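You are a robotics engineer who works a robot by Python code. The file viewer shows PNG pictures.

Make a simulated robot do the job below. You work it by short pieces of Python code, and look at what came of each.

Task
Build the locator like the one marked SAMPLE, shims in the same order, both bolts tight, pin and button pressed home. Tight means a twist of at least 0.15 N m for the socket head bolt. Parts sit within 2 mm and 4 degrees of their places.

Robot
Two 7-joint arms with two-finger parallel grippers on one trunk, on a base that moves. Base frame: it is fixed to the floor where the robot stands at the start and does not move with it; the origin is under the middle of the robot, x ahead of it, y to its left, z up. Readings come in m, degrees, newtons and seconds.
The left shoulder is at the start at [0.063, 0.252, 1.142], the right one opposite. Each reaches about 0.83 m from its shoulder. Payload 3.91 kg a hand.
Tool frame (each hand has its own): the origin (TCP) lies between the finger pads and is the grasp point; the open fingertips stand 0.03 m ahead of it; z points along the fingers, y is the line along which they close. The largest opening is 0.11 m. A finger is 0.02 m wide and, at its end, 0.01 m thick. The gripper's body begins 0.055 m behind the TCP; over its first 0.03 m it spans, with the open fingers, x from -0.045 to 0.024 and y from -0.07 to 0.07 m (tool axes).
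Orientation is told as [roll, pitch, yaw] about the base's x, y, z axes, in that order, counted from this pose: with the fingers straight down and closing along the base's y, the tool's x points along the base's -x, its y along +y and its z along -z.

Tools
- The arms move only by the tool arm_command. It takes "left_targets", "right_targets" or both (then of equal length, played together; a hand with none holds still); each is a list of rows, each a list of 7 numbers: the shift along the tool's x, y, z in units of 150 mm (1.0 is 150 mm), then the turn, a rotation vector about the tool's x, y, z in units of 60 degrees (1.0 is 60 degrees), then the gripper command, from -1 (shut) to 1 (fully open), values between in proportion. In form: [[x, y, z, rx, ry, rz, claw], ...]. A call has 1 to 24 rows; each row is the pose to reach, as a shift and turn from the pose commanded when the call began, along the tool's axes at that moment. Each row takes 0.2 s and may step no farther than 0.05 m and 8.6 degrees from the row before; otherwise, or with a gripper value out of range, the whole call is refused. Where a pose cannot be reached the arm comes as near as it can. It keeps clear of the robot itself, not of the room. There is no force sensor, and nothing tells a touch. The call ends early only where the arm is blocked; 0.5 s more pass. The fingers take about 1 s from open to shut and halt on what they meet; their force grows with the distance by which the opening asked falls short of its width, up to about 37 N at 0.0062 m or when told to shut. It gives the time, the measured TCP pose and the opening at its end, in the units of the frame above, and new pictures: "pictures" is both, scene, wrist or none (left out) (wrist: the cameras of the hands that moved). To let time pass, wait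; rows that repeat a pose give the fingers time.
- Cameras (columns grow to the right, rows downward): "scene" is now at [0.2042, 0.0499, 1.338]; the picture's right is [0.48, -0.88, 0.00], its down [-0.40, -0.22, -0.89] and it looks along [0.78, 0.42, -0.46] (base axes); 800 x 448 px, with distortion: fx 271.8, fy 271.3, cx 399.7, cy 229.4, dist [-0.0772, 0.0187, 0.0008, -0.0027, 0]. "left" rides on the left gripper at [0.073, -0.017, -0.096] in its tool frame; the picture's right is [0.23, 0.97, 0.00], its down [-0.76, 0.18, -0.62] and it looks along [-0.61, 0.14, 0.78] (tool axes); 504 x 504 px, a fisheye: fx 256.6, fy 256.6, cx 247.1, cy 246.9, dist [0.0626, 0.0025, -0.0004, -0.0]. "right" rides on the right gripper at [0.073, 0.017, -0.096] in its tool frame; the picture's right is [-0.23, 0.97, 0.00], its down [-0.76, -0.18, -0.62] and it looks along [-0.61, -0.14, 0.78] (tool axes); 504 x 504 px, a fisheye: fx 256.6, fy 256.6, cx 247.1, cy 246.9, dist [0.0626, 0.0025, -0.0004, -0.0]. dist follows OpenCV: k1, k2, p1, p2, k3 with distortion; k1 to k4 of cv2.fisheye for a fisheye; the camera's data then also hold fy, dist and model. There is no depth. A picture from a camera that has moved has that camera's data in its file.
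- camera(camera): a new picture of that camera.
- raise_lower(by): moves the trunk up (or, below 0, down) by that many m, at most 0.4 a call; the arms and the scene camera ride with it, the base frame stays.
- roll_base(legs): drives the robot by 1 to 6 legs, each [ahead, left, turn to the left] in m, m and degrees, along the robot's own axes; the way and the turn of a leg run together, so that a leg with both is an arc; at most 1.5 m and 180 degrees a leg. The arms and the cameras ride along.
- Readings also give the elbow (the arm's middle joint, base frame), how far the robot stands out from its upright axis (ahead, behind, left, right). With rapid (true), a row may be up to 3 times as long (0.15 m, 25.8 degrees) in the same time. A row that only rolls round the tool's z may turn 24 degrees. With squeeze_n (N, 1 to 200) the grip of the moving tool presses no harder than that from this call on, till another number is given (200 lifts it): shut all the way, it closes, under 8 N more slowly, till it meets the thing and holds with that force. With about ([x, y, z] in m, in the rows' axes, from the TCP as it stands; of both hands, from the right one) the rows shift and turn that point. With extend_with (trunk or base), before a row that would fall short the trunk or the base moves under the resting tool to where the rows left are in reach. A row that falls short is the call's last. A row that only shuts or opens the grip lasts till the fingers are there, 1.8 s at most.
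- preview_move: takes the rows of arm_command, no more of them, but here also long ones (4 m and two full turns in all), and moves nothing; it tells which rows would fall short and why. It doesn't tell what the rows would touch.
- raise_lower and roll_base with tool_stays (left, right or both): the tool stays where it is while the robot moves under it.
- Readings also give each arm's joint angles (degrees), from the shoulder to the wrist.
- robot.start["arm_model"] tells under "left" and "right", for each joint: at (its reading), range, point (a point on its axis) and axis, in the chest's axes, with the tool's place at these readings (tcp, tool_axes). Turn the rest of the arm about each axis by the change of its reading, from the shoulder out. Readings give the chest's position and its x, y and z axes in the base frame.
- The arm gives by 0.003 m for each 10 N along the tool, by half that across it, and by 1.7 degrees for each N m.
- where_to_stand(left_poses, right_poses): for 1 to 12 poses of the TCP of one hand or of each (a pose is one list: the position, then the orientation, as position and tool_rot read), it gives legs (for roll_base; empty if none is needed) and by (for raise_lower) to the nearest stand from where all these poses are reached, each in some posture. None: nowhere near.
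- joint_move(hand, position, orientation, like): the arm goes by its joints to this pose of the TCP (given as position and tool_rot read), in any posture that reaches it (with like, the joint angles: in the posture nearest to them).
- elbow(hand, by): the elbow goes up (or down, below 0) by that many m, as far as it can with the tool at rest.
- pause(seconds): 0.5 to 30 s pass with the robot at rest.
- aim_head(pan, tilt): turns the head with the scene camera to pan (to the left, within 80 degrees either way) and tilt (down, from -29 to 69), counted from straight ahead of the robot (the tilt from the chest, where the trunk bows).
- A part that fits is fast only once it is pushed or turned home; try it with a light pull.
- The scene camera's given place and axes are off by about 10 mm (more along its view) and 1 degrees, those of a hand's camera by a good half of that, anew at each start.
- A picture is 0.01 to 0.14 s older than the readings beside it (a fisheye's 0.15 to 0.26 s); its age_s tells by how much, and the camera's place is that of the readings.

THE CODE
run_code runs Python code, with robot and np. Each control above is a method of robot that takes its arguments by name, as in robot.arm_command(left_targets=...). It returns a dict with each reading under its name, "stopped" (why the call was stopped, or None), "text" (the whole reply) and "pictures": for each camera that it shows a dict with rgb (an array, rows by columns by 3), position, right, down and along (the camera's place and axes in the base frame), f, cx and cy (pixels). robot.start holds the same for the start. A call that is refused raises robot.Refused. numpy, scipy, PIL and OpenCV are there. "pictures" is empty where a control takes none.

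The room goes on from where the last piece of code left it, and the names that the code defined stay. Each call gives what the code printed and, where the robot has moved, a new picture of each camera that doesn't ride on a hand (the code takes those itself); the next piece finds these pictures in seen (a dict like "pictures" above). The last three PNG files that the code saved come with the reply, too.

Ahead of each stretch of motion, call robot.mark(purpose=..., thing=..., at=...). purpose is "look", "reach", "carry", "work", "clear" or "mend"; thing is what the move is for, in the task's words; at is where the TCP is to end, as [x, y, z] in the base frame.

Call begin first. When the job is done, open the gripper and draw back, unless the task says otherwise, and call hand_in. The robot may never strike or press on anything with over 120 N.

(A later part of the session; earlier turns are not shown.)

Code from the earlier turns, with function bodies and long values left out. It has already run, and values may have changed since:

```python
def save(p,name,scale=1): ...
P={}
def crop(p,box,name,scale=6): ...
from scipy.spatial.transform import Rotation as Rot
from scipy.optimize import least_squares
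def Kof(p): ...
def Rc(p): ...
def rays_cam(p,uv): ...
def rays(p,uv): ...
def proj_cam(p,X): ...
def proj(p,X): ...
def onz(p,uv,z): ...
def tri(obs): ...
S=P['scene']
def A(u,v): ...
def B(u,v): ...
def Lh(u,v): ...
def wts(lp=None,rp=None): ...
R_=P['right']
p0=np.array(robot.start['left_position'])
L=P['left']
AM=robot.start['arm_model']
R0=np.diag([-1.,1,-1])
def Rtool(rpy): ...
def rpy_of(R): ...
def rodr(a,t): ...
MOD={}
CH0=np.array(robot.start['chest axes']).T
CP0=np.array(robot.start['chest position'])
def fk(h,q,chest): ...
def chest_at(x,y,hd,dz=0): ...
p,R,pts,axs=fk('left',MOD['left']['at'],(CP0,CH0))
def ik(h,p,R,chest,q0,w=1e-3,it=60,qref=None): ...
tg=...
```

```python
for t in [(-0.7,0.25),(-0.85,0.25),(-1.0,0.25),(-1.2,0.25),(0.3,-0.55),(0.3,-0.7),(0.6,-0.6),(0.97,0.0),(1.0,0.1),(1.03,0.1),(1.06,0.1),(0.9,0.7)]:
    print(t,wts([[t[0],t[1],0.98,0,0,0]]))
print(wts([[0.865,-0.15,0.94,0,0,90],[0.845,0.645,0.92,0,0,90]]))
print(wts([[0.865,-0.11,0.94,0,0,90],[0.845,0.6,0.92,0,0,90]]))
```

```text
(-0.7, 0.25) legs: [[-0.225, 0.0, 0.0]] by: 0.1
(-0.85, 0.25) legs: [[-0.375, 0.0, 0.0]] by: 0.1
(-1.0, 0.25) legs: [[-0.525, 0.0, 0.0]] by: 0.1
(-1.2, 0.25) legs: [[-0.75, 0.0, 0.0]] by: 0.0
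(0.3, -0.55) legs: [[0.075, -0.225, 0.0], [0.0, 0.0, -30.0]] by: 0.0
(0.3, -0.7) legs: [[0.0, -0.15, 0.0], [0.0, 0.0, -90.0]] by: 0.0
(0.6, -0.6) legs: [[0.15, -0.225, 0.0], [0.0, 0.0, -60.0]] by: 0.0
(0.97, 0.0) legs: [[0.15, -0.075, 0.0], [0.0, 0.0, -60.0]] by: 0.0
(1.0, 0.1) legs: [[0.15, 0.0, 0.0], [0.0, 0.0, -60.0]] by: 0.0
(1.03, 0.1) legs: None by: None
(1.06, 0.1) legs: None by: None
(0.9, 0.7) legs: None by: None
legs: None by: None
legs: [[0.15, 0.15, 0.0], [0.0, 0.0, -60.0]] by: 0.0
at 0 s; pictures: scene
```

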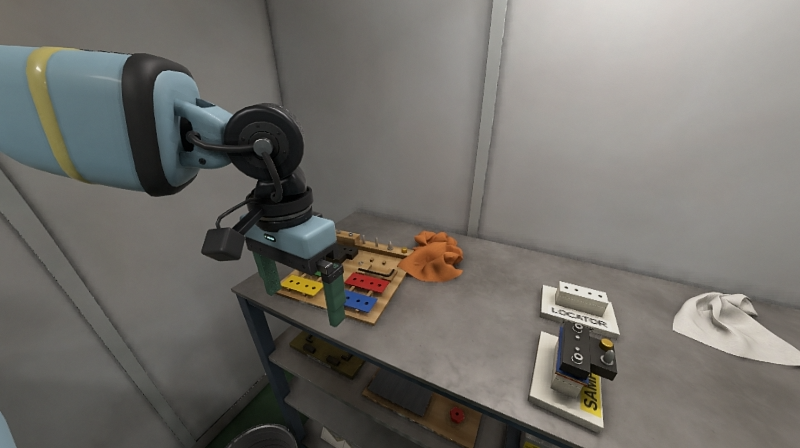

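```python
for uv in [(100,343),(400,380),(600,413),(886,485)]: print('L top',onz(L,Lh(*uv),0.85)[0])
for uv in [(140,522),(400,455),(600,405),(950,338)]: print('R top',onz(R_,Lh(*uv),0.85)[0])
# shelf edges: corner of the board on the first shelf
print(tri([(L,Lh(263,302)),(R_,Lh(793,306))]))
print(tri([(L,Lh(300,345)),(R_,Lh(828,336))]))
print(tri([(L,Lh(426,243)),(R_,Lh(734,234))]))
for z in (0.1,0.2): print(onz(L,Lh(300,205),z), onz(R_,Lh(600,235),z))
print('bin',tri([(L,Lh(697,198)),(R_,Lh(940,130))]))
```

```text
L top [ 0.5043 -0.0049  0.85  ]
L top [0.495  0.2606 0.85  ]
L top [0.4875 0.4195 0.85  ]
L top [0.4831 0.7476 0.85  ]
R top [ 0.5394 -0.9121  0.85  ]
R top [ 0.526  -0.5092  0.85  ]
R top [ 0.5131 -0.2892  0.85  ]
R top [0.497  0.1402 0.85  ]
(array([0.5411, 0.0539, 0.6101]), [array([ 0.2, -1. ]), array([0.1, 0.8])])
(array([0.587 , 0.1099, 0.6272]), [array([-0.1,  0.4]), array([-0. , -0.3])])
(array([0.5598, 0.1956, 0.048 ]), [array([-0.,  0.]), array([-0., -0.])])
[[ 0.5112 -0.0778  0.1   ]] [[ 0.5037 -0.151   0.1   ]]
[[ 0.4932 -0.0443  0.2   ]] [[ 0.4823 -0.1665  0.2   ]]
bin (array([0.305 , 0.6789, 0.2113]), [array([ 0.3, -0.6]), array([-0.1,  0.6])])
at 0 s; pictures: none, as the robot has not moved
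```

```python
LOG=[]
def brief(r):
    for k in ['time','stopped','left_position','left_tool_rot','left_finger_gap','left_joint angles','right_position','right_tool_rot','robot x, y, heading','chest position']:
        print(k,r.get(k),end=' | ')
    print()
robot.mark(purpose='reach',thing='tray of parts and locator',at=[0.72,0.158,1.11])
r=robot.roll_base(legs=[[0.2296,0.0911,-25]])
print(r['text']); ST=r
S1=r['pictures']['scene']
L1=robot.camera(camera='left')['pictures']['left']; R1=robot.camera(camera='right')['pictures']['right']
save(S1,'a.png',2); save(L1,'b.png',2); save(R1,'c.png',2)
```

```text
time: 6.1
left_position: [0.6927, 0.1786, 1.1103]
left_tool_rot: [0.0, 0.0, -22.8]
left_finger_gap: 0.1099
left_joint angles: [9.9, 128.2, 30.4, 121.9, -54.0, 78.7, -136.1]
left_elbow: [0.5487, 0.4501, 1.3443]
right_position: [0.3747, -0.4081, 1.2144]
right_tool_rot: [0.1, -0.1, -22.6]
right_finger_gap: 0.11
right_joint angles: [35.6, 126.8, 21.3, 118.4, -43.0, 95.8, -145.0]
right_elbow: [0.0746, -0.4512, 1.3501]
trunk travel left (down, up): [-0.405, 0.11]
robot x, y, heading: [0.2235, 0.0406, -22.7]
stands out: [0.437, 0.289, 0.585, 0.593]
chest position: [0.2598, 0.0247, 1.1502]
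chest axes: [[0.827, -0.3455, -0.4435], [0.3854, 0.9227, 0.0], [0.4092, -0.1709, 0.8963]]
head pan, tilt: [28.4, 27.3]
stopped in leg 1: the robot was blocked (the scanner: something stands in the base's way); the commanded pose is now the measured one
at 6 s; pictures: scene, a.png, b.png, c.png
```

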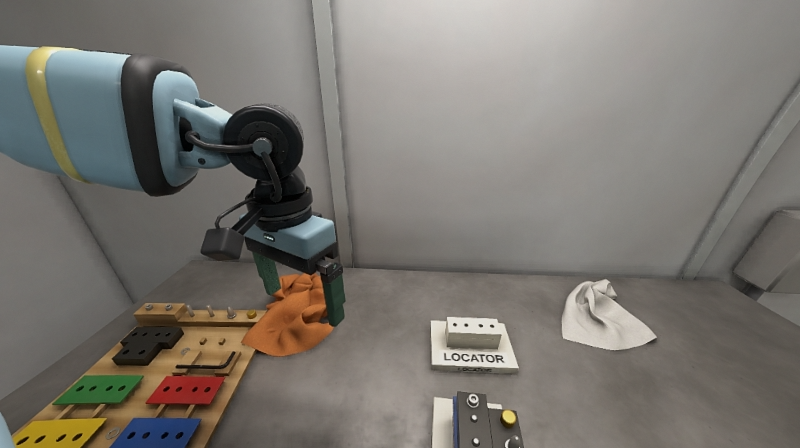

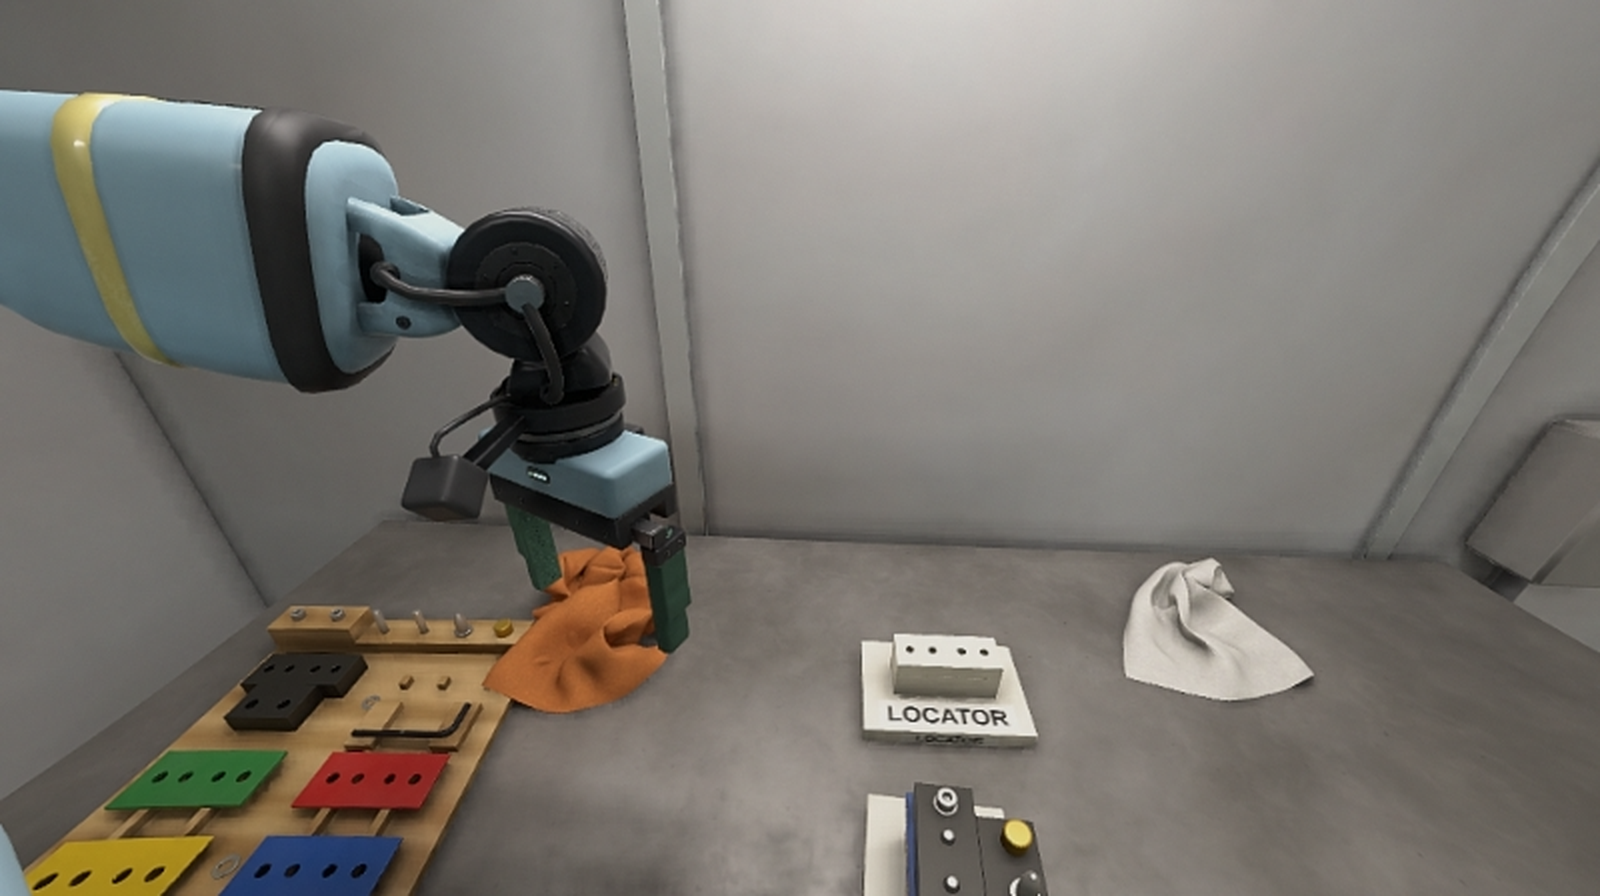

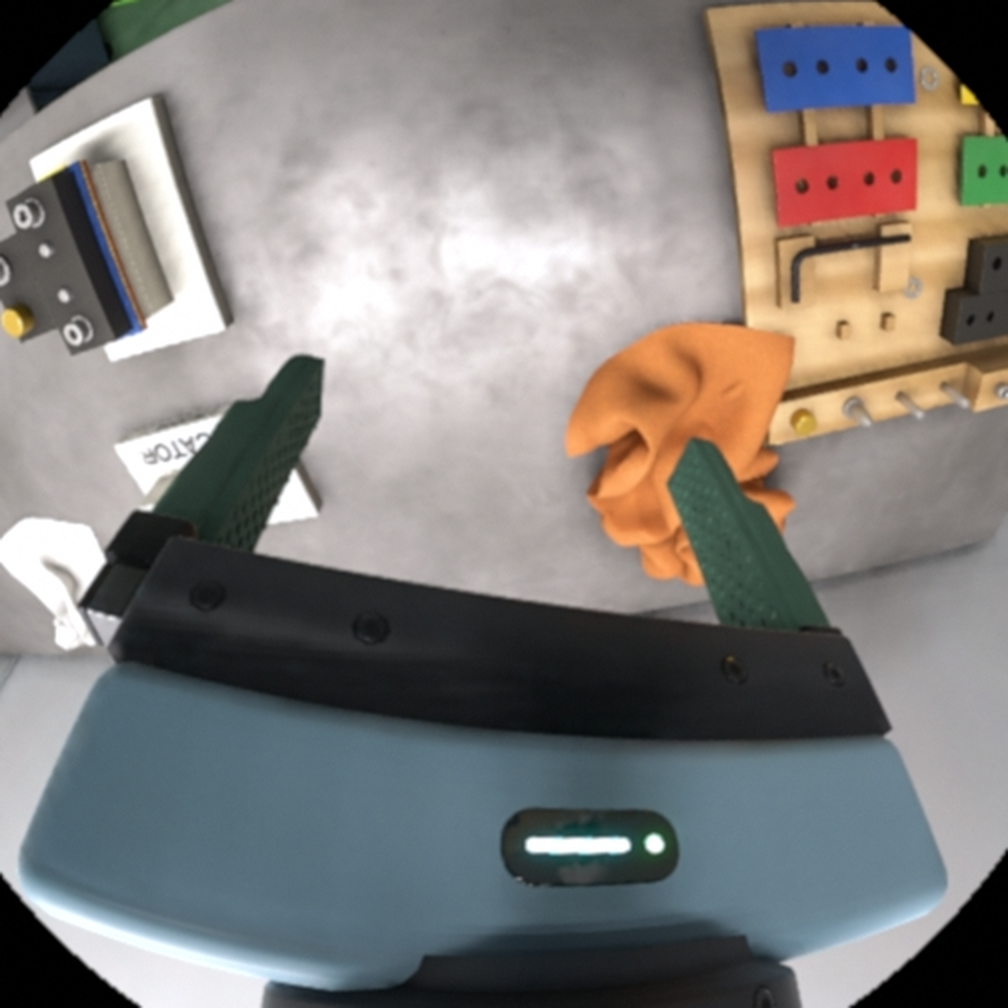

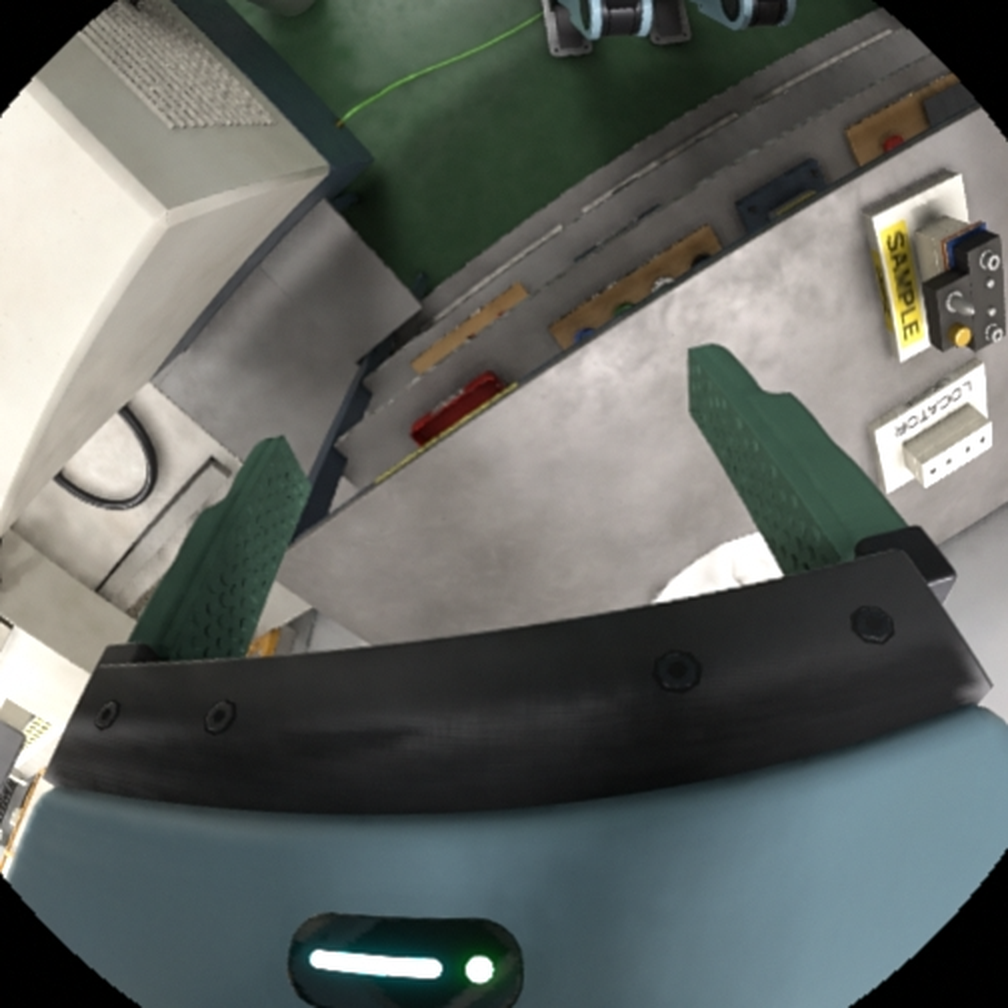

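```python
crop(S1,(90,290,280,448),'a.png',7)
crop(L1,(0,40,130,200),'b.png',8)
crop(L1,(350,0,504,230),'c.png',6)
```

```text
at 6 s; pictures: a.png, b.png, c.png
```

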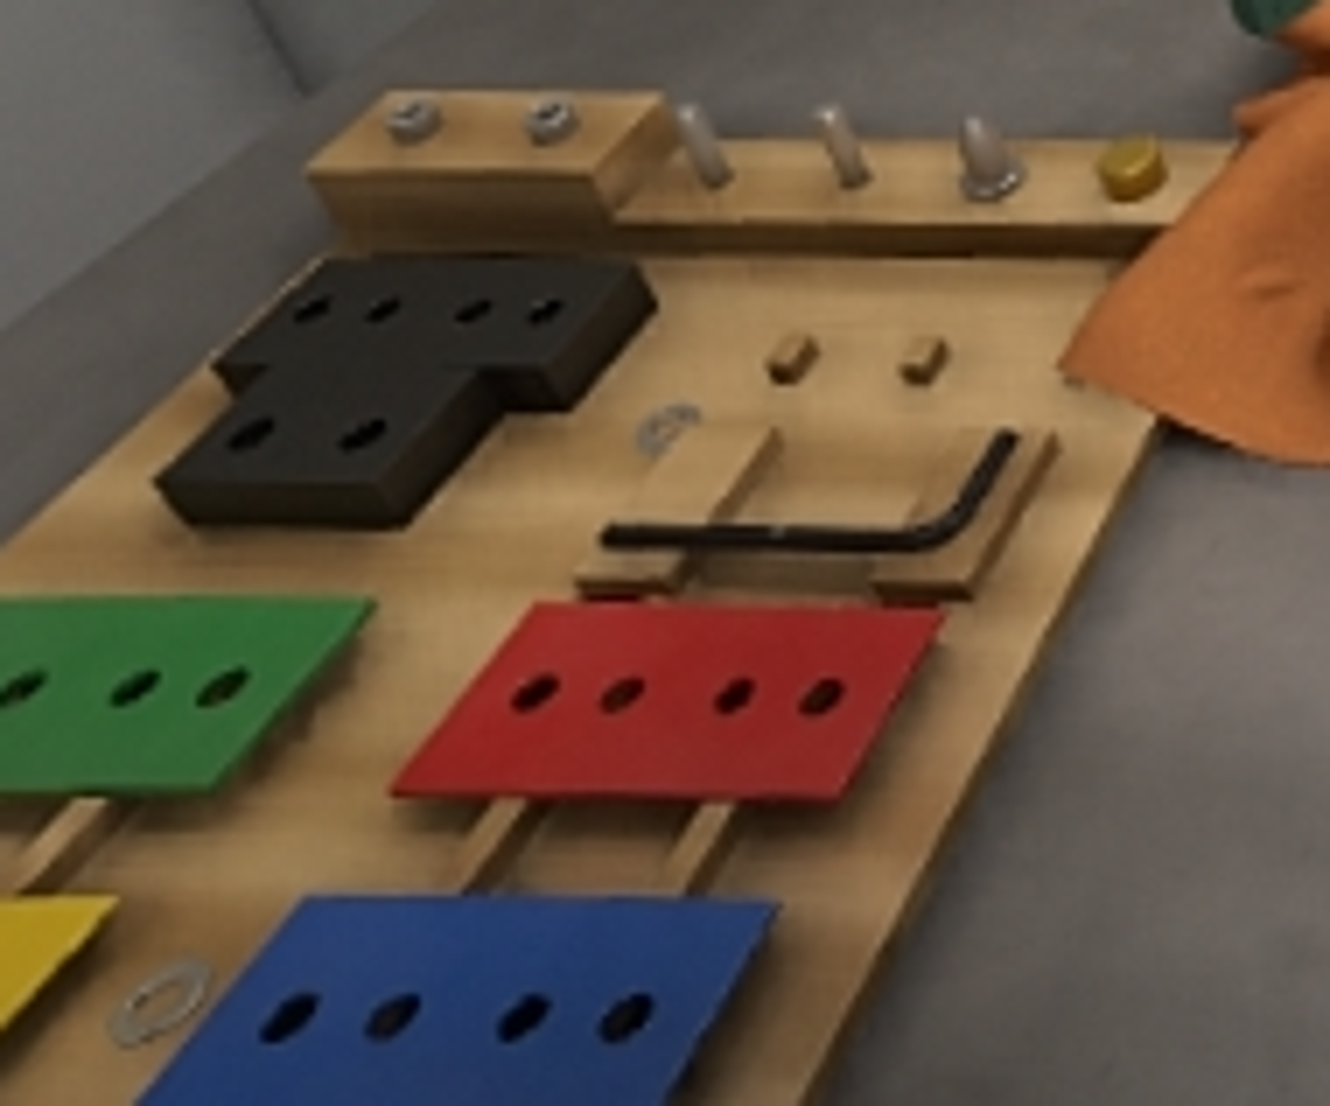

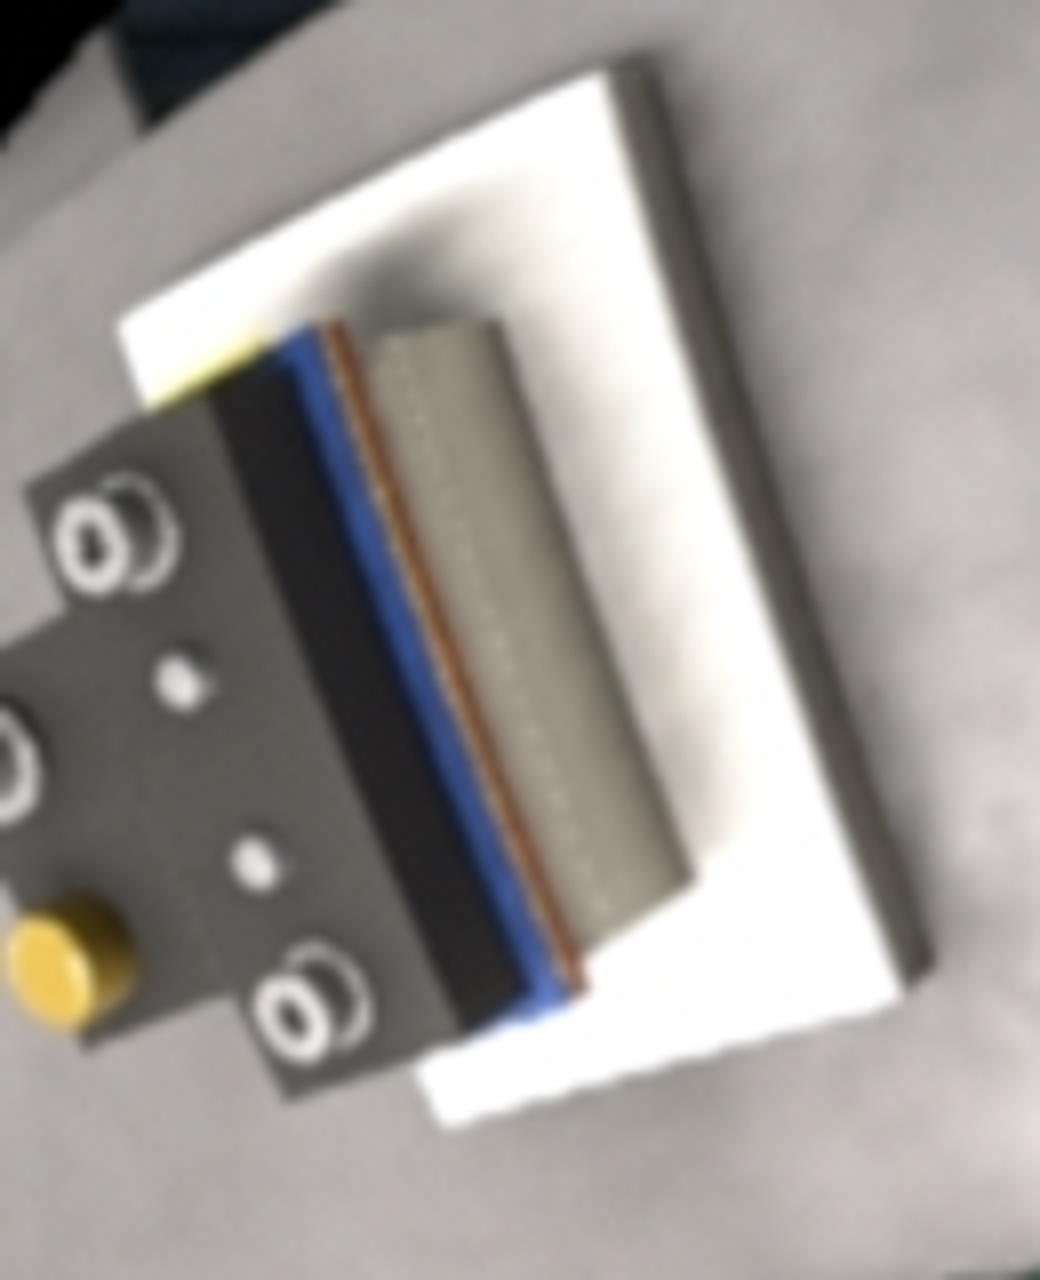

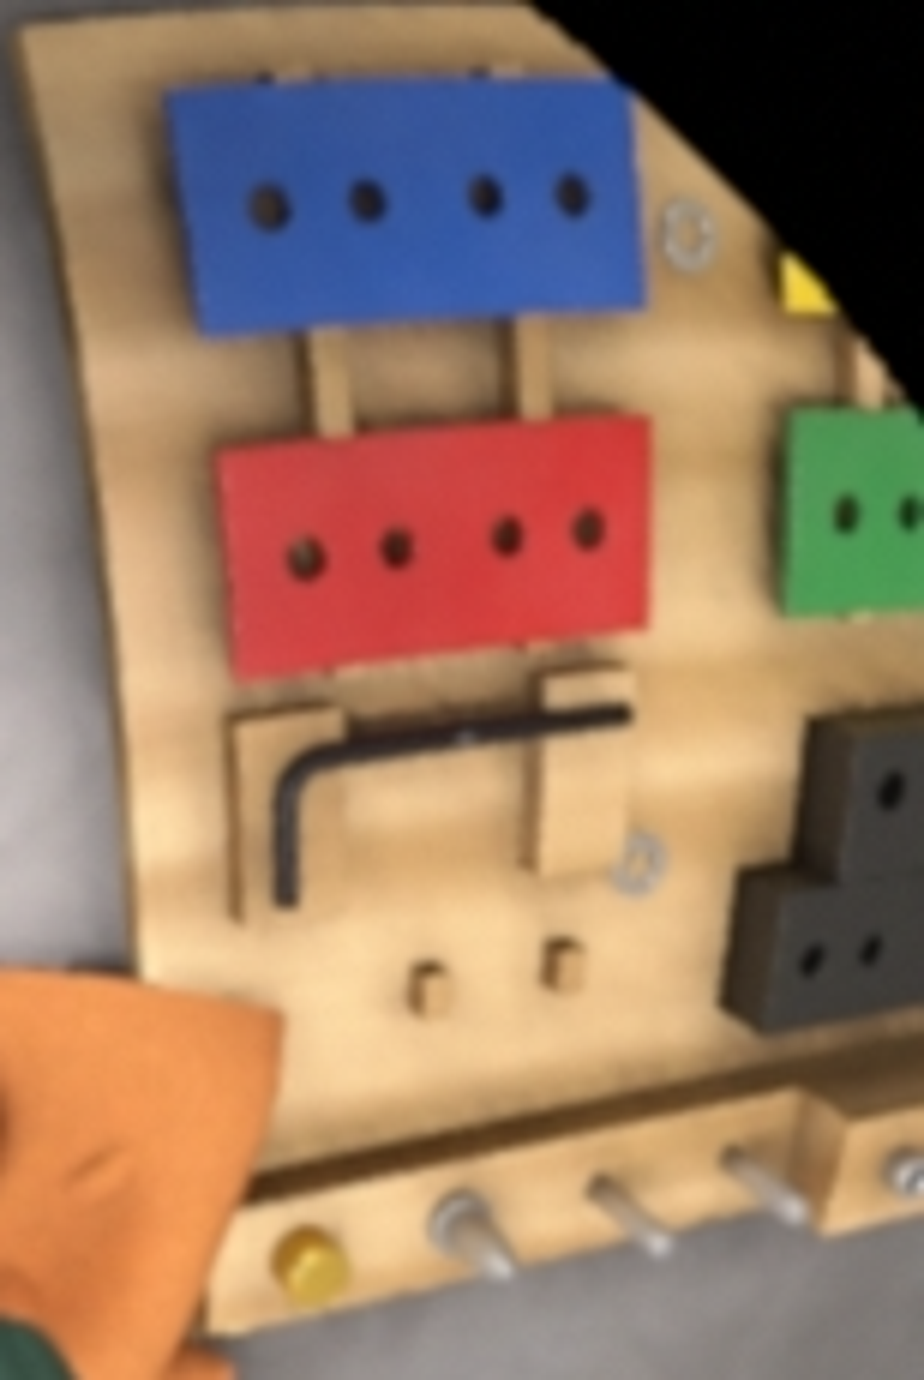

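```python
def C(box,sc):
    return lambda u,v: np.array([box[0]+u/sc-.5,box[1]+v/sc-.5])
a=C((90,290),7); b=C((0,40),8); c=C((350,0),6)
def T(n,obs):
    X,e=tri(obs); print(n,X,e); return X
T('red h-y',[(S,A(836,491)),(L,Lh(492,585)),(S1,a(822,695)),(L1,c(306,558))])
T('red h+y',[(S,A(664,448)),(S1,a(535,692)),(L1,c(588,528))])
T('blue h-y',[(S,A(745,618)),(L,Lh(501,528)),(S1,a(626,1016)),(L1,c(268,207))])
T('button',[(S,A(1010,238)),(S1,a(1130,158)),(L1,c(318,1274))])
T('pin base',[(S,A(910,235)),(S1,a(992,178)),(L1,c(460,1222))])
T('pin tip',[(S,A(912,185)),(S1,a(972,122)),(L1,c(505,1272))])
T('dowel1 top',[(S,A(817,158)),(S1,a(826,113)),(L1,c(660,1245))])
T('dowel1 base',[(S,A(816,215)),(S1,a(853,178)),(L1,c(603,1190))])
T('dowel2 top',[(S,A(724,143)),(S1,a(688,113)),(L1,c(795,1212))])
T('dowel2 base',[(S,A(727,197)),(S1,a(716,178)),(L1,c(737,1163))])
T('bolt1',[(S,A(633,127)),(S1,a(548,111)),(L1,c(915,1180))])
T('bolt2',[(S,A(548,110)),(S1,a(412,111))])
T('washer A',[(S,A(705,332)),(S1,a(668,427)),(L1,c(638,865))])
T('washer B',[(L,Lh(627,536)),(S1,a(162,1003)),(L1,c(688,235))])
T('block h',[(S,A(635,246)),(S1,a(544,311)),(L1,c(811,960))])
T('loc h1',[(S,B(394,122)),(S1,Lh(910,649)),(R1,Lh(983,440))])
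T('loc h4',[(S,B(631,182)),(S1,Lh(984,652)),(R1,Lh(933,471))])
T('samp bolt far',[(S,B(480,392)),(S1,Lh(947,797)),(L1,b(292,1018)),(R1,Lh(997,335))])
T('samp bolt near',[(S,B(478,605)),(L1,b(92,544)),(R1,Lh(992,262))])
T('samp dowel far',[(S,B(474,468)),(S1,Lh(949,835)),(L1,b(253,863))])
T('samp button',[(S,B(678,510)),(S1,Lh(1018,834)),(L1,b(50,967)),(R1,Lh(961,337))])
T('samp plate',[(S,B(140,878)),(L1,b(605,72)),(R1,Lh(962,175))])
```

```text
red h-y [0.6619 0.3676 0.8911] [array([-3.2,  0.3]), array([-2.1,  0.5]), array([-1.4, -1.5]), array([-5.2,  1.6])]
red h+y [0.6492 0.4307 0.9001] [array([-1.7, -0.9]), array([-0.6, -2. ]), array([-5.9, -1.2])]
blue h-y [0.5913 0.3591 0.8904] [array([-3.4,  0.1]), array([-2.2,  0.4]), array([-1.3, -2.1]), array([-5.5,  1.5])]
button [0.82   0.3742 0.9165] [array([-1.5, -0.7]), array([-1.5, -0.7]), array([-5.6,  0. ])]
pin base [0.8135 0.4191 0.9091] [array([-1.2, -0.8]), array([-1.3, -0.8]), array([-4.9, -0.7])]
pin tip [0.8105 0.4149 0.9362] [array([-0.9, -0.6]), array([-1.3, -1. ]), array([-4.7, -0.9])]
dowel1 top [0.8036 0.4572 0.9415] [array([-0.6, -0.6]), array([-1.2, -1.2]), array([-3.9, -1.4])]
dowel1 base [0.8068 0.4622 0.9105] [array([-0.9, -0.8]), array([-1.2, -1. ]), array([-4.3, -1.1])]
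dowel2 top [0.7994 0.5028 0.9395] [array([-0.5, -0.7]), array([-1.3, -1. ]), array([-3.7, -1.5])]
dowel2 base [0.8007 0.5055 0.9115] [array([-0.8, -0.9]), array([-1.1, -1.2]), array([-4.3, -1.7])]
bolt1 [0.795  0.5491 0.9379] [array([-0.3, -0.7]), array([-1.2, -0.7]), array([-3. , -1.2])]
bolt2 [0.7919 0.5948 0.9337] [array([0.1, 0.1]), array([-0.2, -0.2])]
washer A [0.7279 0.4669 0.8925] [array([-0.9, -0.5]), array([-1.1, -1.6]), array([-4.2, -1.2])]
washer B [0.5846 0.4767 0.8778] [array([-0. , -0.2]), array([-3.6, -1.2]), array([-3.6,  0.2])]
block h [0.7449 0.5136 0.9124] [array([-0.7, -0.7]), array([-0.8, -1.2]), array([-3.5, -1.4])]
loc h1 [ 0.7992 -0.0583  0.9485] [array([-0.2, -0.6]), array([0.2, 0.7]), array([-0.2,  0.1])]
loc h4 [ 0.8037 -0.1285  0.9465] [array([-0.3, -0.5]), array([0.3, 0.4]), array([-0.2, -0. ])]
samp bolt far [ 0.6467 -0.0653  0.973 ] [array([-3.9, -0.3]), array([-3.5, -1.2]), array([-6.6, -0.4]), array([-3.1,  2. ])]
samp bolt near [ 0.5749 -0.0611  0.9725] [array([-5.6, -0.7]), array([-5.3, -0.3]), array([-2.2,  2.1])]
samp dowel far [ 0.6298 -0.0706  0.9586] [array([-2.2,  2.2]), array([-0.7, -1.5]), array([-3. ,  2.7])]
samp button [ 0.6248 -0.1081  0.9741] [array([-4. , -0.2]), array([-3.6, -1.4]), array([-6. ,  0.2]), array([-3. ,  1.4])]
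samp plate [ 0.5337 -0.0092  0.8926] [array([-5.9, -1.5]), array([-5.5, -0. ]), array([-1.9,  1.9])]
at 6 s; pictures: none, as the robot has not moved
```

```python
IM={'S':(S,'scene',0),'L':(L,'left',0),'R':(R_,'right',0),'S1':(S1,'scene',1),'L1':(L1,'left',1),'R1':(R1,'right',1)}
OB={
'red h-y':[('S',A(836,491)),('L',Lh(492,585)),('S1',a(822,695)),('L1',c(306,558))],
'red h+y':[('S',A(664,448)),('L',Lh(570,589)),('S1',a(535,692)),('L1',c(588,528))],
'blue h-y':[('S',A(745,618)),('L',Lh(501,528)),('S1',a(626,1016)),('L1',c(268,207))],
'blue h+y':[('L',Lh(586,535)),('S1',a(289,1016)),('L1',c(572,194))],
'yel h-y':[('S',A(375,510)),('L',Lh(672,540)),('S1',Lh(154,874))],
'green h-y':[('L',Lh(648,595)),('S1',a(222,686)),('L1',c(846,514))],
'button':[('S',A(1010,238)),('S1',a(1130,158)),('L1',c(318,1274))],
'pin base':[('S',A(910,235)),('S1',a(992,178)),('L1',c(460,1222))],
'pin tip':[('S',A(912,185)),('S1',a(972,122)),('L1',c(505,1272))],
'dowel1 top':[('S',A(817,158)),('S1',a(826,113)),('L1',c(660,1245))],
'dowel1 base':[('S',A(816,215)),('S1',a(853,178)),('L1',c(603,1190))],
'dowel2 top':[('S',A(724,143)),('S1',a(688,113)),('L1',c(795,1212))],
'dowel2 base':[('S',A(727,197)),('S1',a(716,178)),('L1',c(737,1163))],
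'bolt1':[('S',A(633,127)),('S1',a(548,111)),('L1',c(915,1180))],
'bolt2':[('S',A(548,110)),('S1',a(412,111))],
'washer A':[('S',A(705,332)),('S1',a(668,427)),('L1',c(638,865))],
'washer B':[('L',Lh(627,536)),('S1',a(162,1003)),('L1',c(688,235))],
'block h':[('S',A(635,246)),('S1',a(544,311)),('L1',c(811,960))],
'tray c':[('S',A(800,758)),('L',Lh(458,478)),('L1',c(24,30))],
'loc h1':[('S',B(394,122)),('S1',Lh(910,649)),('R1',Lh(983,440))],
'loc h4':[('S',B(631,182)),('S1',Lh(984,652)),('R1',Lh(933,471))],
'loc c':[('S',B(768,450)),('S1',Lh(1038,739)),('R1',Lh(874,429)),('L1',Lh(116,444)),('R',Lh(713,570))],
'loc c2':[('S',B(232,104)),('S1',Lh(862,641)),('L1',Lh(317,515))],
'samp bolt far':[('S',B(480,392)),('S1',Lh(947,797)),('L1',b(292,1018)),('R1',Lh(997,335))],
'samp bolt near':[('S',B(478,605)),('L1',b(92,544)),('R1',Lh(992,262))],
'samp dowel far':[('S',B(474,468)),('S1',Lh(949,835)),('L1',b(253,863))],
'samp button':[('S',B(678,510)),('S1',Lh(1018,834)),('L1',b(50,967)),('R1',Lh(961,337))],
'samp plate':[('S',B(140,878)),('L',np.array([248/6,160+228/6])),('L1',b(605,72)),('R1',Lh(962,175)),('R',Lh(863,399))],
'samp plate2':[('S',B(220,430)),('L1',b(902,995)),('S1',Lh(868,794))],
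'board':[('L',Lh(263,302)),('R',Lh(793,306)),('R1',Lh(846,130))],
'knob':[('L',Lh(300,345)),('R',Lh(828,336)),('R1',Lh(892,144)),('S',Lh(914,828))],
}
def adj(p,d,base=None):
    q=dict(p); R=Rc(p); pos=p['position']+R@d[:3]; R=R@Rot.from_rotvec(d[3:]).as_matrix()
    if base is not None:
        Rz=Rot.from_euler('z',base[2]).as_matrix(); pos=Rz@pos+[base[0],base[1],0]; R=Rz@R
    q.update(position=pos,right=R[:,0],down=R[:,1],along=R[:,2]); return q
names=list(OB); X0=np.array([tri([(IM[k][0],uv) for k,uv in OB[n]])[0] for n in names])
ci={'scene':0,'left':1,'right':2}
def cams(x): return {k:adj(p,x[6*ci[cn]:6*ci[cn]+6],x[18:21] if s==0 else None) for k,(p,cn,s) in IM.items()}
sig=np.r_[[.007,.007,.012],[.012]*3,[.004]*3,[.007]*3,[.004]*3,[.007]*3,[.03,.03,.03]]
def res(x):
    cs=cams(x); X=x[21:].reshape(-1,3); out=[x[:21]/sig]
    for n,Xi in zip(names,X):
        for k,uv in OB[n]: out.append((proj(cs[k],Xi)[0]-uv)/0.4)
    return np.concatenate(out)
sol=least_squares(res,np.r_[np.zeros(21),X0.ravel()],loss='soft_l1')
x=sol.x; print('rms px',0.4*np.sqrt(np.mean(sol.fun[21:]**2)))
for cn,i in ci.items(): print(cn,x[6*i:6*i+3]*1000,np.degrees(x[6*i+3:6*i+6]))
print('base',x[18:20],np.degrees(x[20]))
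cov=np.linalg.inv(sol.jac.T@sol.jac); sd=np.sqrt(np.diag(cov))
PT={}
for i,n in enumerate(names): PT[n]=x[21+3*i:24+3*i]; print(n,PT[n],sd[21+3*i:24+3*i])
CAL={cn:x[6*i:6*i+6].copy() for cn,i in ci.items()}
```

```text
rms px 0.3293331003866244
scene [-6.5975 -6.5876  1.443 ] [-0.2266 -0.245  -0.2748]
left [-0.4506  0.1754 -2.0418] [-0.5188 -0.1654 -0.3355]
right [-0.8236 -0.9641  4.3009] [-0.6201 -0.2324  0.2531]
base [-0.0063  0.0019] -0.045437250938430866
red h-y [0.6609 0.3726 0.8916] [0.0044 0.0055 0.0056]
red h+y [0.652  0.4464 0.8898] [0.0046 0.0062 0.0057]
blue h-y [0.5899 0.3641 0.8904] [0.0041 0.0054 0.0055]
blue h+y [0.5808 0.4369 0.8903] [0.0043 0.006  0.0056]
yel h-y [0.5706 0.5161 0.8893] [0.0046 0.0069 0.0058]
green h-y [0.642  0.5246 0.8917] [0.0048 0.007  0.0057]
button [0.8317 0.391  0.9044] [0.0061 0.0064 0.0063]
pin base [0.827  0.4396 0.8941] [0.0062 0.0069 0.0064]
pin tip [0.8254 0.4367 0.9208] [0.0062 0.0069 0.0063]
dowel1 top [0.8194 0.4828 0.9245] [0.0062 0.0075 0.0063]
dowel1 base [0.8213 0.4864 0.8937] [0.0062 0.0075 0.0065]
dowel2 top [0.8145 0.5306 0.9228] [0.0062 0.0079 0.0062]
dowel2 base [0.8161 0.5336 0.8934] [0.0064 0.0083 0.0068]
bolt1 [0.8088 0.5781 0.9217] [0.0062 0.0085 0.0063]
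bolt2 [0.8057 0.6275 0.9188] [0.007  0.0097 0.0069]
washer A [0.7353 0.4866 0.8785] [0.0053 0.0071 0.0064]
washer B [0.5841 0.4796 0.8779] [0.0045 0.0065 0.0057]
block h [0.7541 0.5374 0.8975] [0.0056 0.0077 0.0062]
tray c [0.5552 0.32   0.8787] [0.004  0.005  0.0056]
loc h1 [ 0.8231 -0.0534  0.9322] [0.0059 0.0037 0.0057]
loc h4 [ 0.8266 -0.1267  0.9315] [0.0058 0.0038 0.0055]
loc c [ 0.766  -0.1735  0.8865] [0.0051 0.0039 0.0058]
loc c2 [ 0.8709 -0.0082  0.8893] [0.0058 0.0038 0.0057]
samp bolt far [ 0.6523 -0.064   0.9705] [0.0039 0.0034 0.0049]
samp bolt near [ 0.5788 -0.0618  0.9698] [0.0036 0.0034 0.0049]
samp dowel far [ 0.6298 -0.0637  0.9645] [0.0038 0.0034 0.0049]
samp button [ 0.6301 -0.1074  0.9718] [0.0038 0.0035 0.0049]
samp plate [ 0.537  -0.0096  0.887 ] [0.0035 0.0034 0.0056]
samp plate2 [ 0.6983 -0.0157  0.8875] [0.0043 0.0035 0.0056]
board [0.5444 0.0498 0.6076] [0.0045 0.0042 0.0094]
knob [0.5897 0.1073 0.6239] [0.0045 0.0043 0.0095]
at 6 s; pictures: none, as the robot has not moved
```

```python
CH=(np.array(ST['chest position']),Rot.from_matrix(np.array(ST['chest axes']).T).as_matrix())
print(fk('left',ST['left_joint angles'],CH)[0],ST['left_position'])
q=np.array([110,70,-88,70,-90,85,-80.])
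for n,t,yaw in [('dowel hi',[0.82,0.485,1.03],97),('dowel',[0.82,0.485,0.935],97),('loc',[0.826,-0.127,0.99],93),('loc hi',[0.826,-0.127,1.06],93),('mid',[0.82,0.2,1.03],95),('bolt2',[0.806,0.628,0.945],97),('bolt2hi',[0.806,0.628,1.02],97),('block',[0.75,0.575,0.91],97),('yel',[0.566,0.553,0.915],97),('red',[0.656,0.41,0.915],97),('washB',[0.584,0.48,0.908],97),('blue',[0.585,0.40,0.915],97),('blue hi',[0.585,0.40,0.98],97)]:
    q,err,mg,el=ik('left',np.array(t),Rtool([0,0,yaw]),CH,q)
    print('  ',n,np.round(q),round(err,4),round(mg),el)
    if n=='dowel hi': qd=q.copy()
q0=np.array(ST['left_joint angles'])
for s in np.linspace(0,1,11):
    p,R,pts,_=fk('left',q0+(qd-q0)*s,CH); print(round(s,1),p,np.round(R[:,2],2),pts[3])
```

```text
[0.6933 0.1797 1.1097] [0.6927, 0.1786, 1.1103]
   dowel hi [111.  90. -71.  86. -91. 104. -65.] 0.0 11 [0.5263 0.5474 1.1486]
   dowel [ 96.  92. -73.  87. -89.  86. -65.] 0.0 29 [0.5191 0.5511 1.1437]
   loc [121.  10. -92.  57. -85.  92. -17.] 0.0 23 [0.6912 0.1505 1.1685]
   loc hi [130.   8. -97.  53. -76.  94. -20.] 0.0 21 [0.6804 0.1434 1.2191]
   mid [130.  64. -94. 100. -83.  97. -25.] 0.0 18 [0.6403 0.4478 1.1798]
   bolt2 [107.  95. -83.  64. -88.  88. -91.] 0.0 27 [0.5057 0.5572 1.1444]
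   bolt2hi [101.  93. -63.  63. -95. 101. -91.] 0.0 14 [0.5118 0.5543 1.1527]
   block [ 82. 106. -74.  89. -80.  73. -78.] 0.0 41 [0.4533 0.5719 1.185 ]
   yel [ 78. 136. -88. 123. -79.  55. -77.] 0.0 11 [0.3103 0.5487 1.2779]
   red [ 68. 116. -64. 130. -87.  63. -43.] 0.0 14 [0.4263 0.5648 1.2411]
   washB [ 73. 132. -81. 132. -85.  53. -59.] 0.0 12 [0.3468 0.5524 1.2818]
   blue [ 73. 126. -73. 143. -91.  59. -39.] 0.0 1 [0.3753 0.561  1.2644]
   blue hi [ 85. 129. -66. 143. -79.  74. -44.] 0.0 1 [0.3362 0.5637 1.2512]
0.0 [0.6933 0.1797 1.1097] [-0.  0. -1.] [0.5504 0.4497 1.3429]
0.1 [0.7241 0.2327 1.1288] [ 0.07 -0.01 -1.  ] [0.5228 0.4791 1.3338]
0.2 [0.7447 0.2875 1.1402] [ 0.13 -0.01 -0.99] [0.4993 0.5051 1.3171]
0.3 [0.7575 0.34   1.1421] [ 0.16 -0.02 -0.99] [0.4814 0.527  1.2946]
0.4 [0.7654 0.3865 1.1343] [ 0.17 -0.04 -0.99] [0.4699 0.544  1.2682]
0.5 [0.7712 0.4243 1.1184] [ 0.16 -0.05 -0.99] [0.4654 0.556  1.2402]
0.6 [0.7772 0.4522 1.0974] [ 0.14 -0.06 -0.99] [0.4677 0.5629 1.2128]
0.7 [0.7848 0.4704 1.0748] [ 0.11 -0.07 -0.99] [0.4762 0.5648 1.1883]
0.8 [0.7946 0.4802 1.0541] [ 0.07 -0.06 -1.  ] [0.4898 0.5624 1.1685]
0.9 [0.8065 0.4841 1.0383] [ 0.03 -0.04 -1.  ] [0.5071 0.5563 1.1549]
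1.0 [0.82  0.485 1.03 ] [ 0.  0. -1.] [0.5263 0.5474 1.1486]
at 6 s; pictures: none, as the robot has not moved
```

```python
robot.mark(purpose='look',thing='tray of parts and locator',at=list(ST['left_position']))
r=robot.aim_head(pan=48,tilt=50); S2=r['pictures']['scene']; brief(r)
tgt=np.array([0.820,0.485,1.025])
robot.mark(purpose='reach',thing='first dowel',at=list(tgt))
r=robot.joint_move(hand='left',position=[float(v) for v in tgt],orientation=[0,0,97],like=[110,90,-73,86,-90,102,-65])
print(r['text']); ST=r
CMD={'left':(tgt.copy(),Rtool([0,0,97]))}
GRIP={'left':1.0,'right':1.0}
VIEWS={}
def shot(name,cam='left',r=None):
    rr=robot.camera(camera=cam); p=rr['pictures'][cam]
    p['read']={k:v for k,v in rr.items() if k not in('pictures','text')}
    p['cmd']={h:(CMD[h][0].copy(),CMD[h][1].copy()) for h in CMD}; p['cam']=cam
    VIEWS[name]=p; return p
V=shot('d1hi'); save(V,'b.png',2); save(S2,'a.png',2)
print(V['read'])
```

```text
time 7.4 | stopped None | left_position [0.6927, 0.1785, 1.1103] | left_tool_rot [0.0, 0.0, -22.8] | left_finger_gap 0.1099 | left_joint angles [9.9, 128.2, 30.4, 121.9, -54.0, 78.7, -136.1] | right_position [0.3747, -0.4081, 1.2144] | right_tool_rot [0.1, -0.1, -22.6] | robot x, y, heading [0.2235, 0.0406, -22.7] | chest position [0.2598, 0.0247, 1.1502] | 
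time: 11.8
left_position: [0.8196, 0.4847, 1.0253]
left_tool_rot: [0.3, 0.0, 96.9]
left_finger_gap: 0.1099
left_joint angles: [89.5, 90.6, -50.0, 85.3, -90.6, 103.1, -65.7]
left_elbow: [0.5267, 0.5468, 1.1479]
right_position: [0.3746, -0.408, 1.2144]
right_tool_rot: [0.1, -0.1, -22.6]
right_finger_gap: 0.11
right_joint angles: [36.0, 126.9, 21.5, 118.0, -42.8, 96.2, -145.1]
right_elbow: [0.0737, -0.4542, 1.349]
trunk travel left (down, up): [-0.405, 0.11]
robot x, y, heading: [0.2235, 0.0406, -22.7]
stands out: [0.461, 0.29, 0.691, 0.593]
chest position: [0.2599, 0.0233, 1.1472]
chest axes: [[0.8251, -0.3446, -0.4476], [0.3854, 0.9227, 0.0], [0.413, -0.1725, 0.8942]]
head pan, tilt: [47.9, 50.0]
{'stopped': None, 'taken': ''}
at 12 s; pictures: scene, b.png, a.png
```

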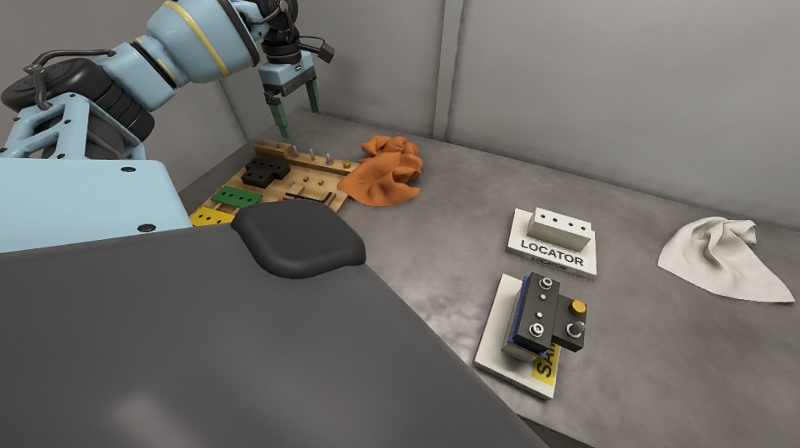

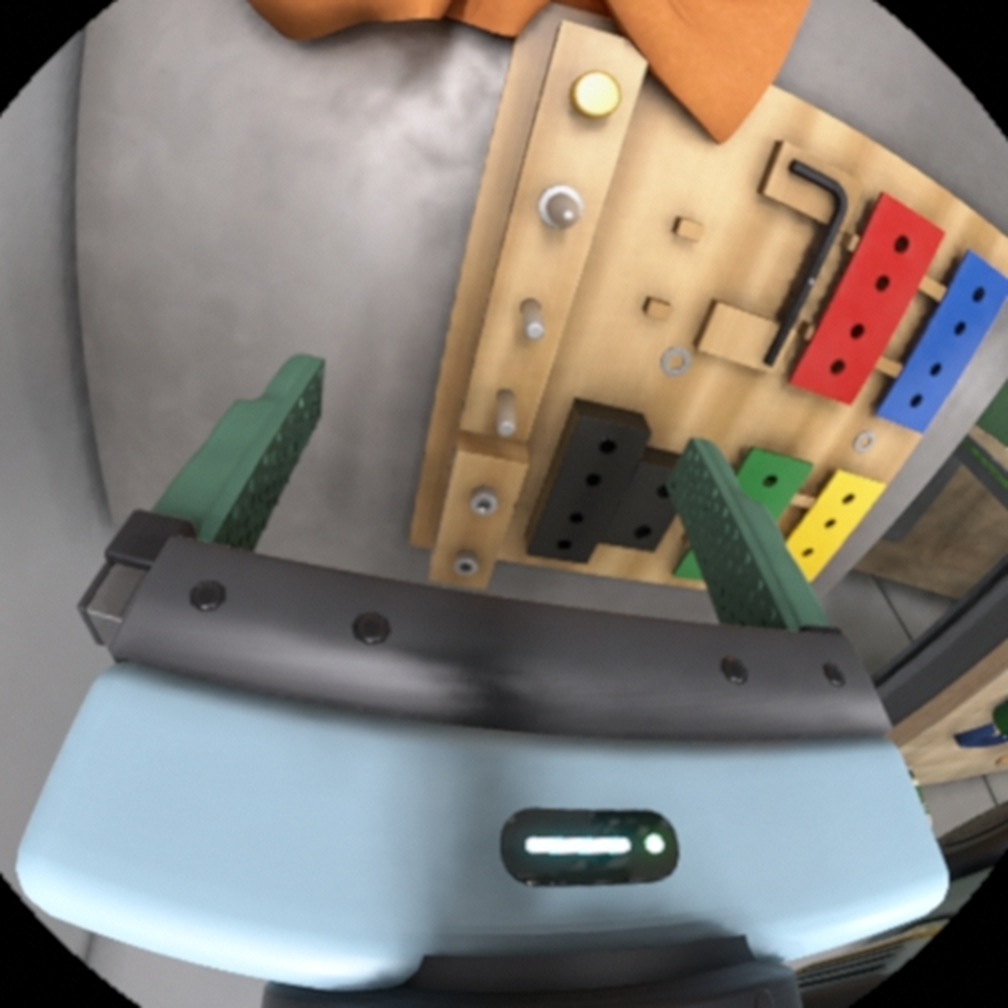

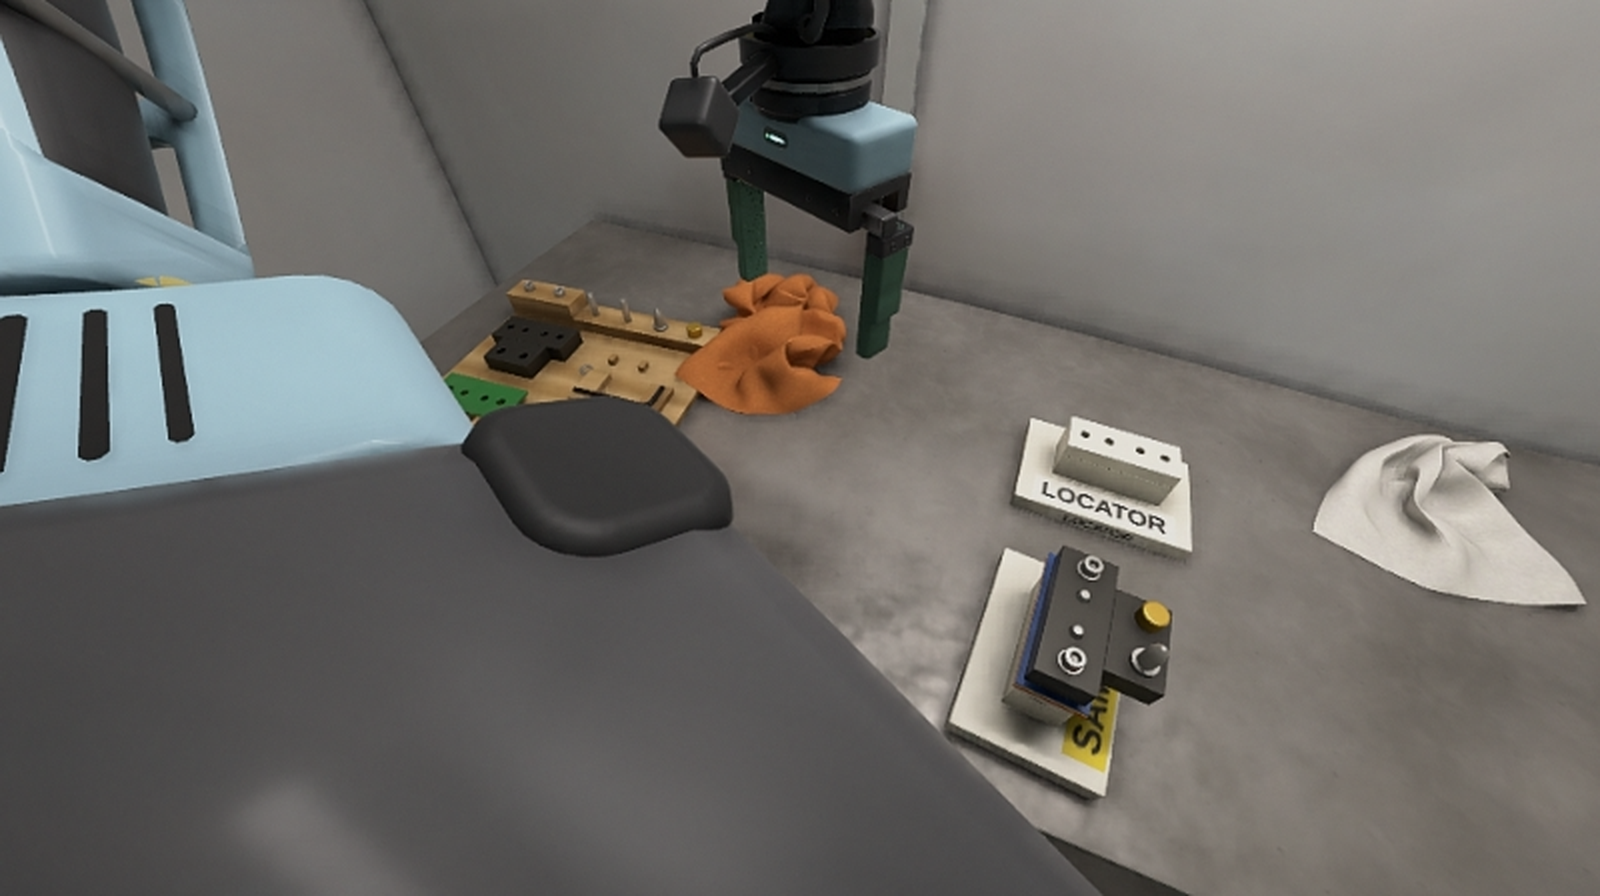

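```python
crop(V,(205,20,365,170),'a.png',8)
crop(V,(205,150,365,300),'b.png',8)
crop(V,(340,60,504,300),'c.png',6)
print({k:v for k,v in V.items() if k not in('rgb',)})
```

```text
{'position': array([0.8465, 0.4139, 1.1201]), 'right': array([-0.939 , -0.3439,  0.0048]), 'down': array([-0.2659,  0.7346,  0.6242]), 'along': array([-0.2181,  0.5848, -0.7812]), 'f': 256.6, 'cx': 247.1, 'cy': 246.9, 'fy': 256.6, 'dist': array([ 0.0626,  0.0025, -0.0004, -0.    ]), 'model': 'fisheye', 'age_s': 0.224, 'read': {'stopped': None, 'taken': ''}, 'cmd': {'left': (array([0.82 , 0.485, 1.025]), array([[ 0.1219, -0.9925,  0.    ],
       [-0.9925, -0.1219,  0.    ],
       [ 0.    ,  0.    , -1.    ]]))}, 'cam': 'left'}
at 12 s; pictures: a.png, b.png, c.png
```

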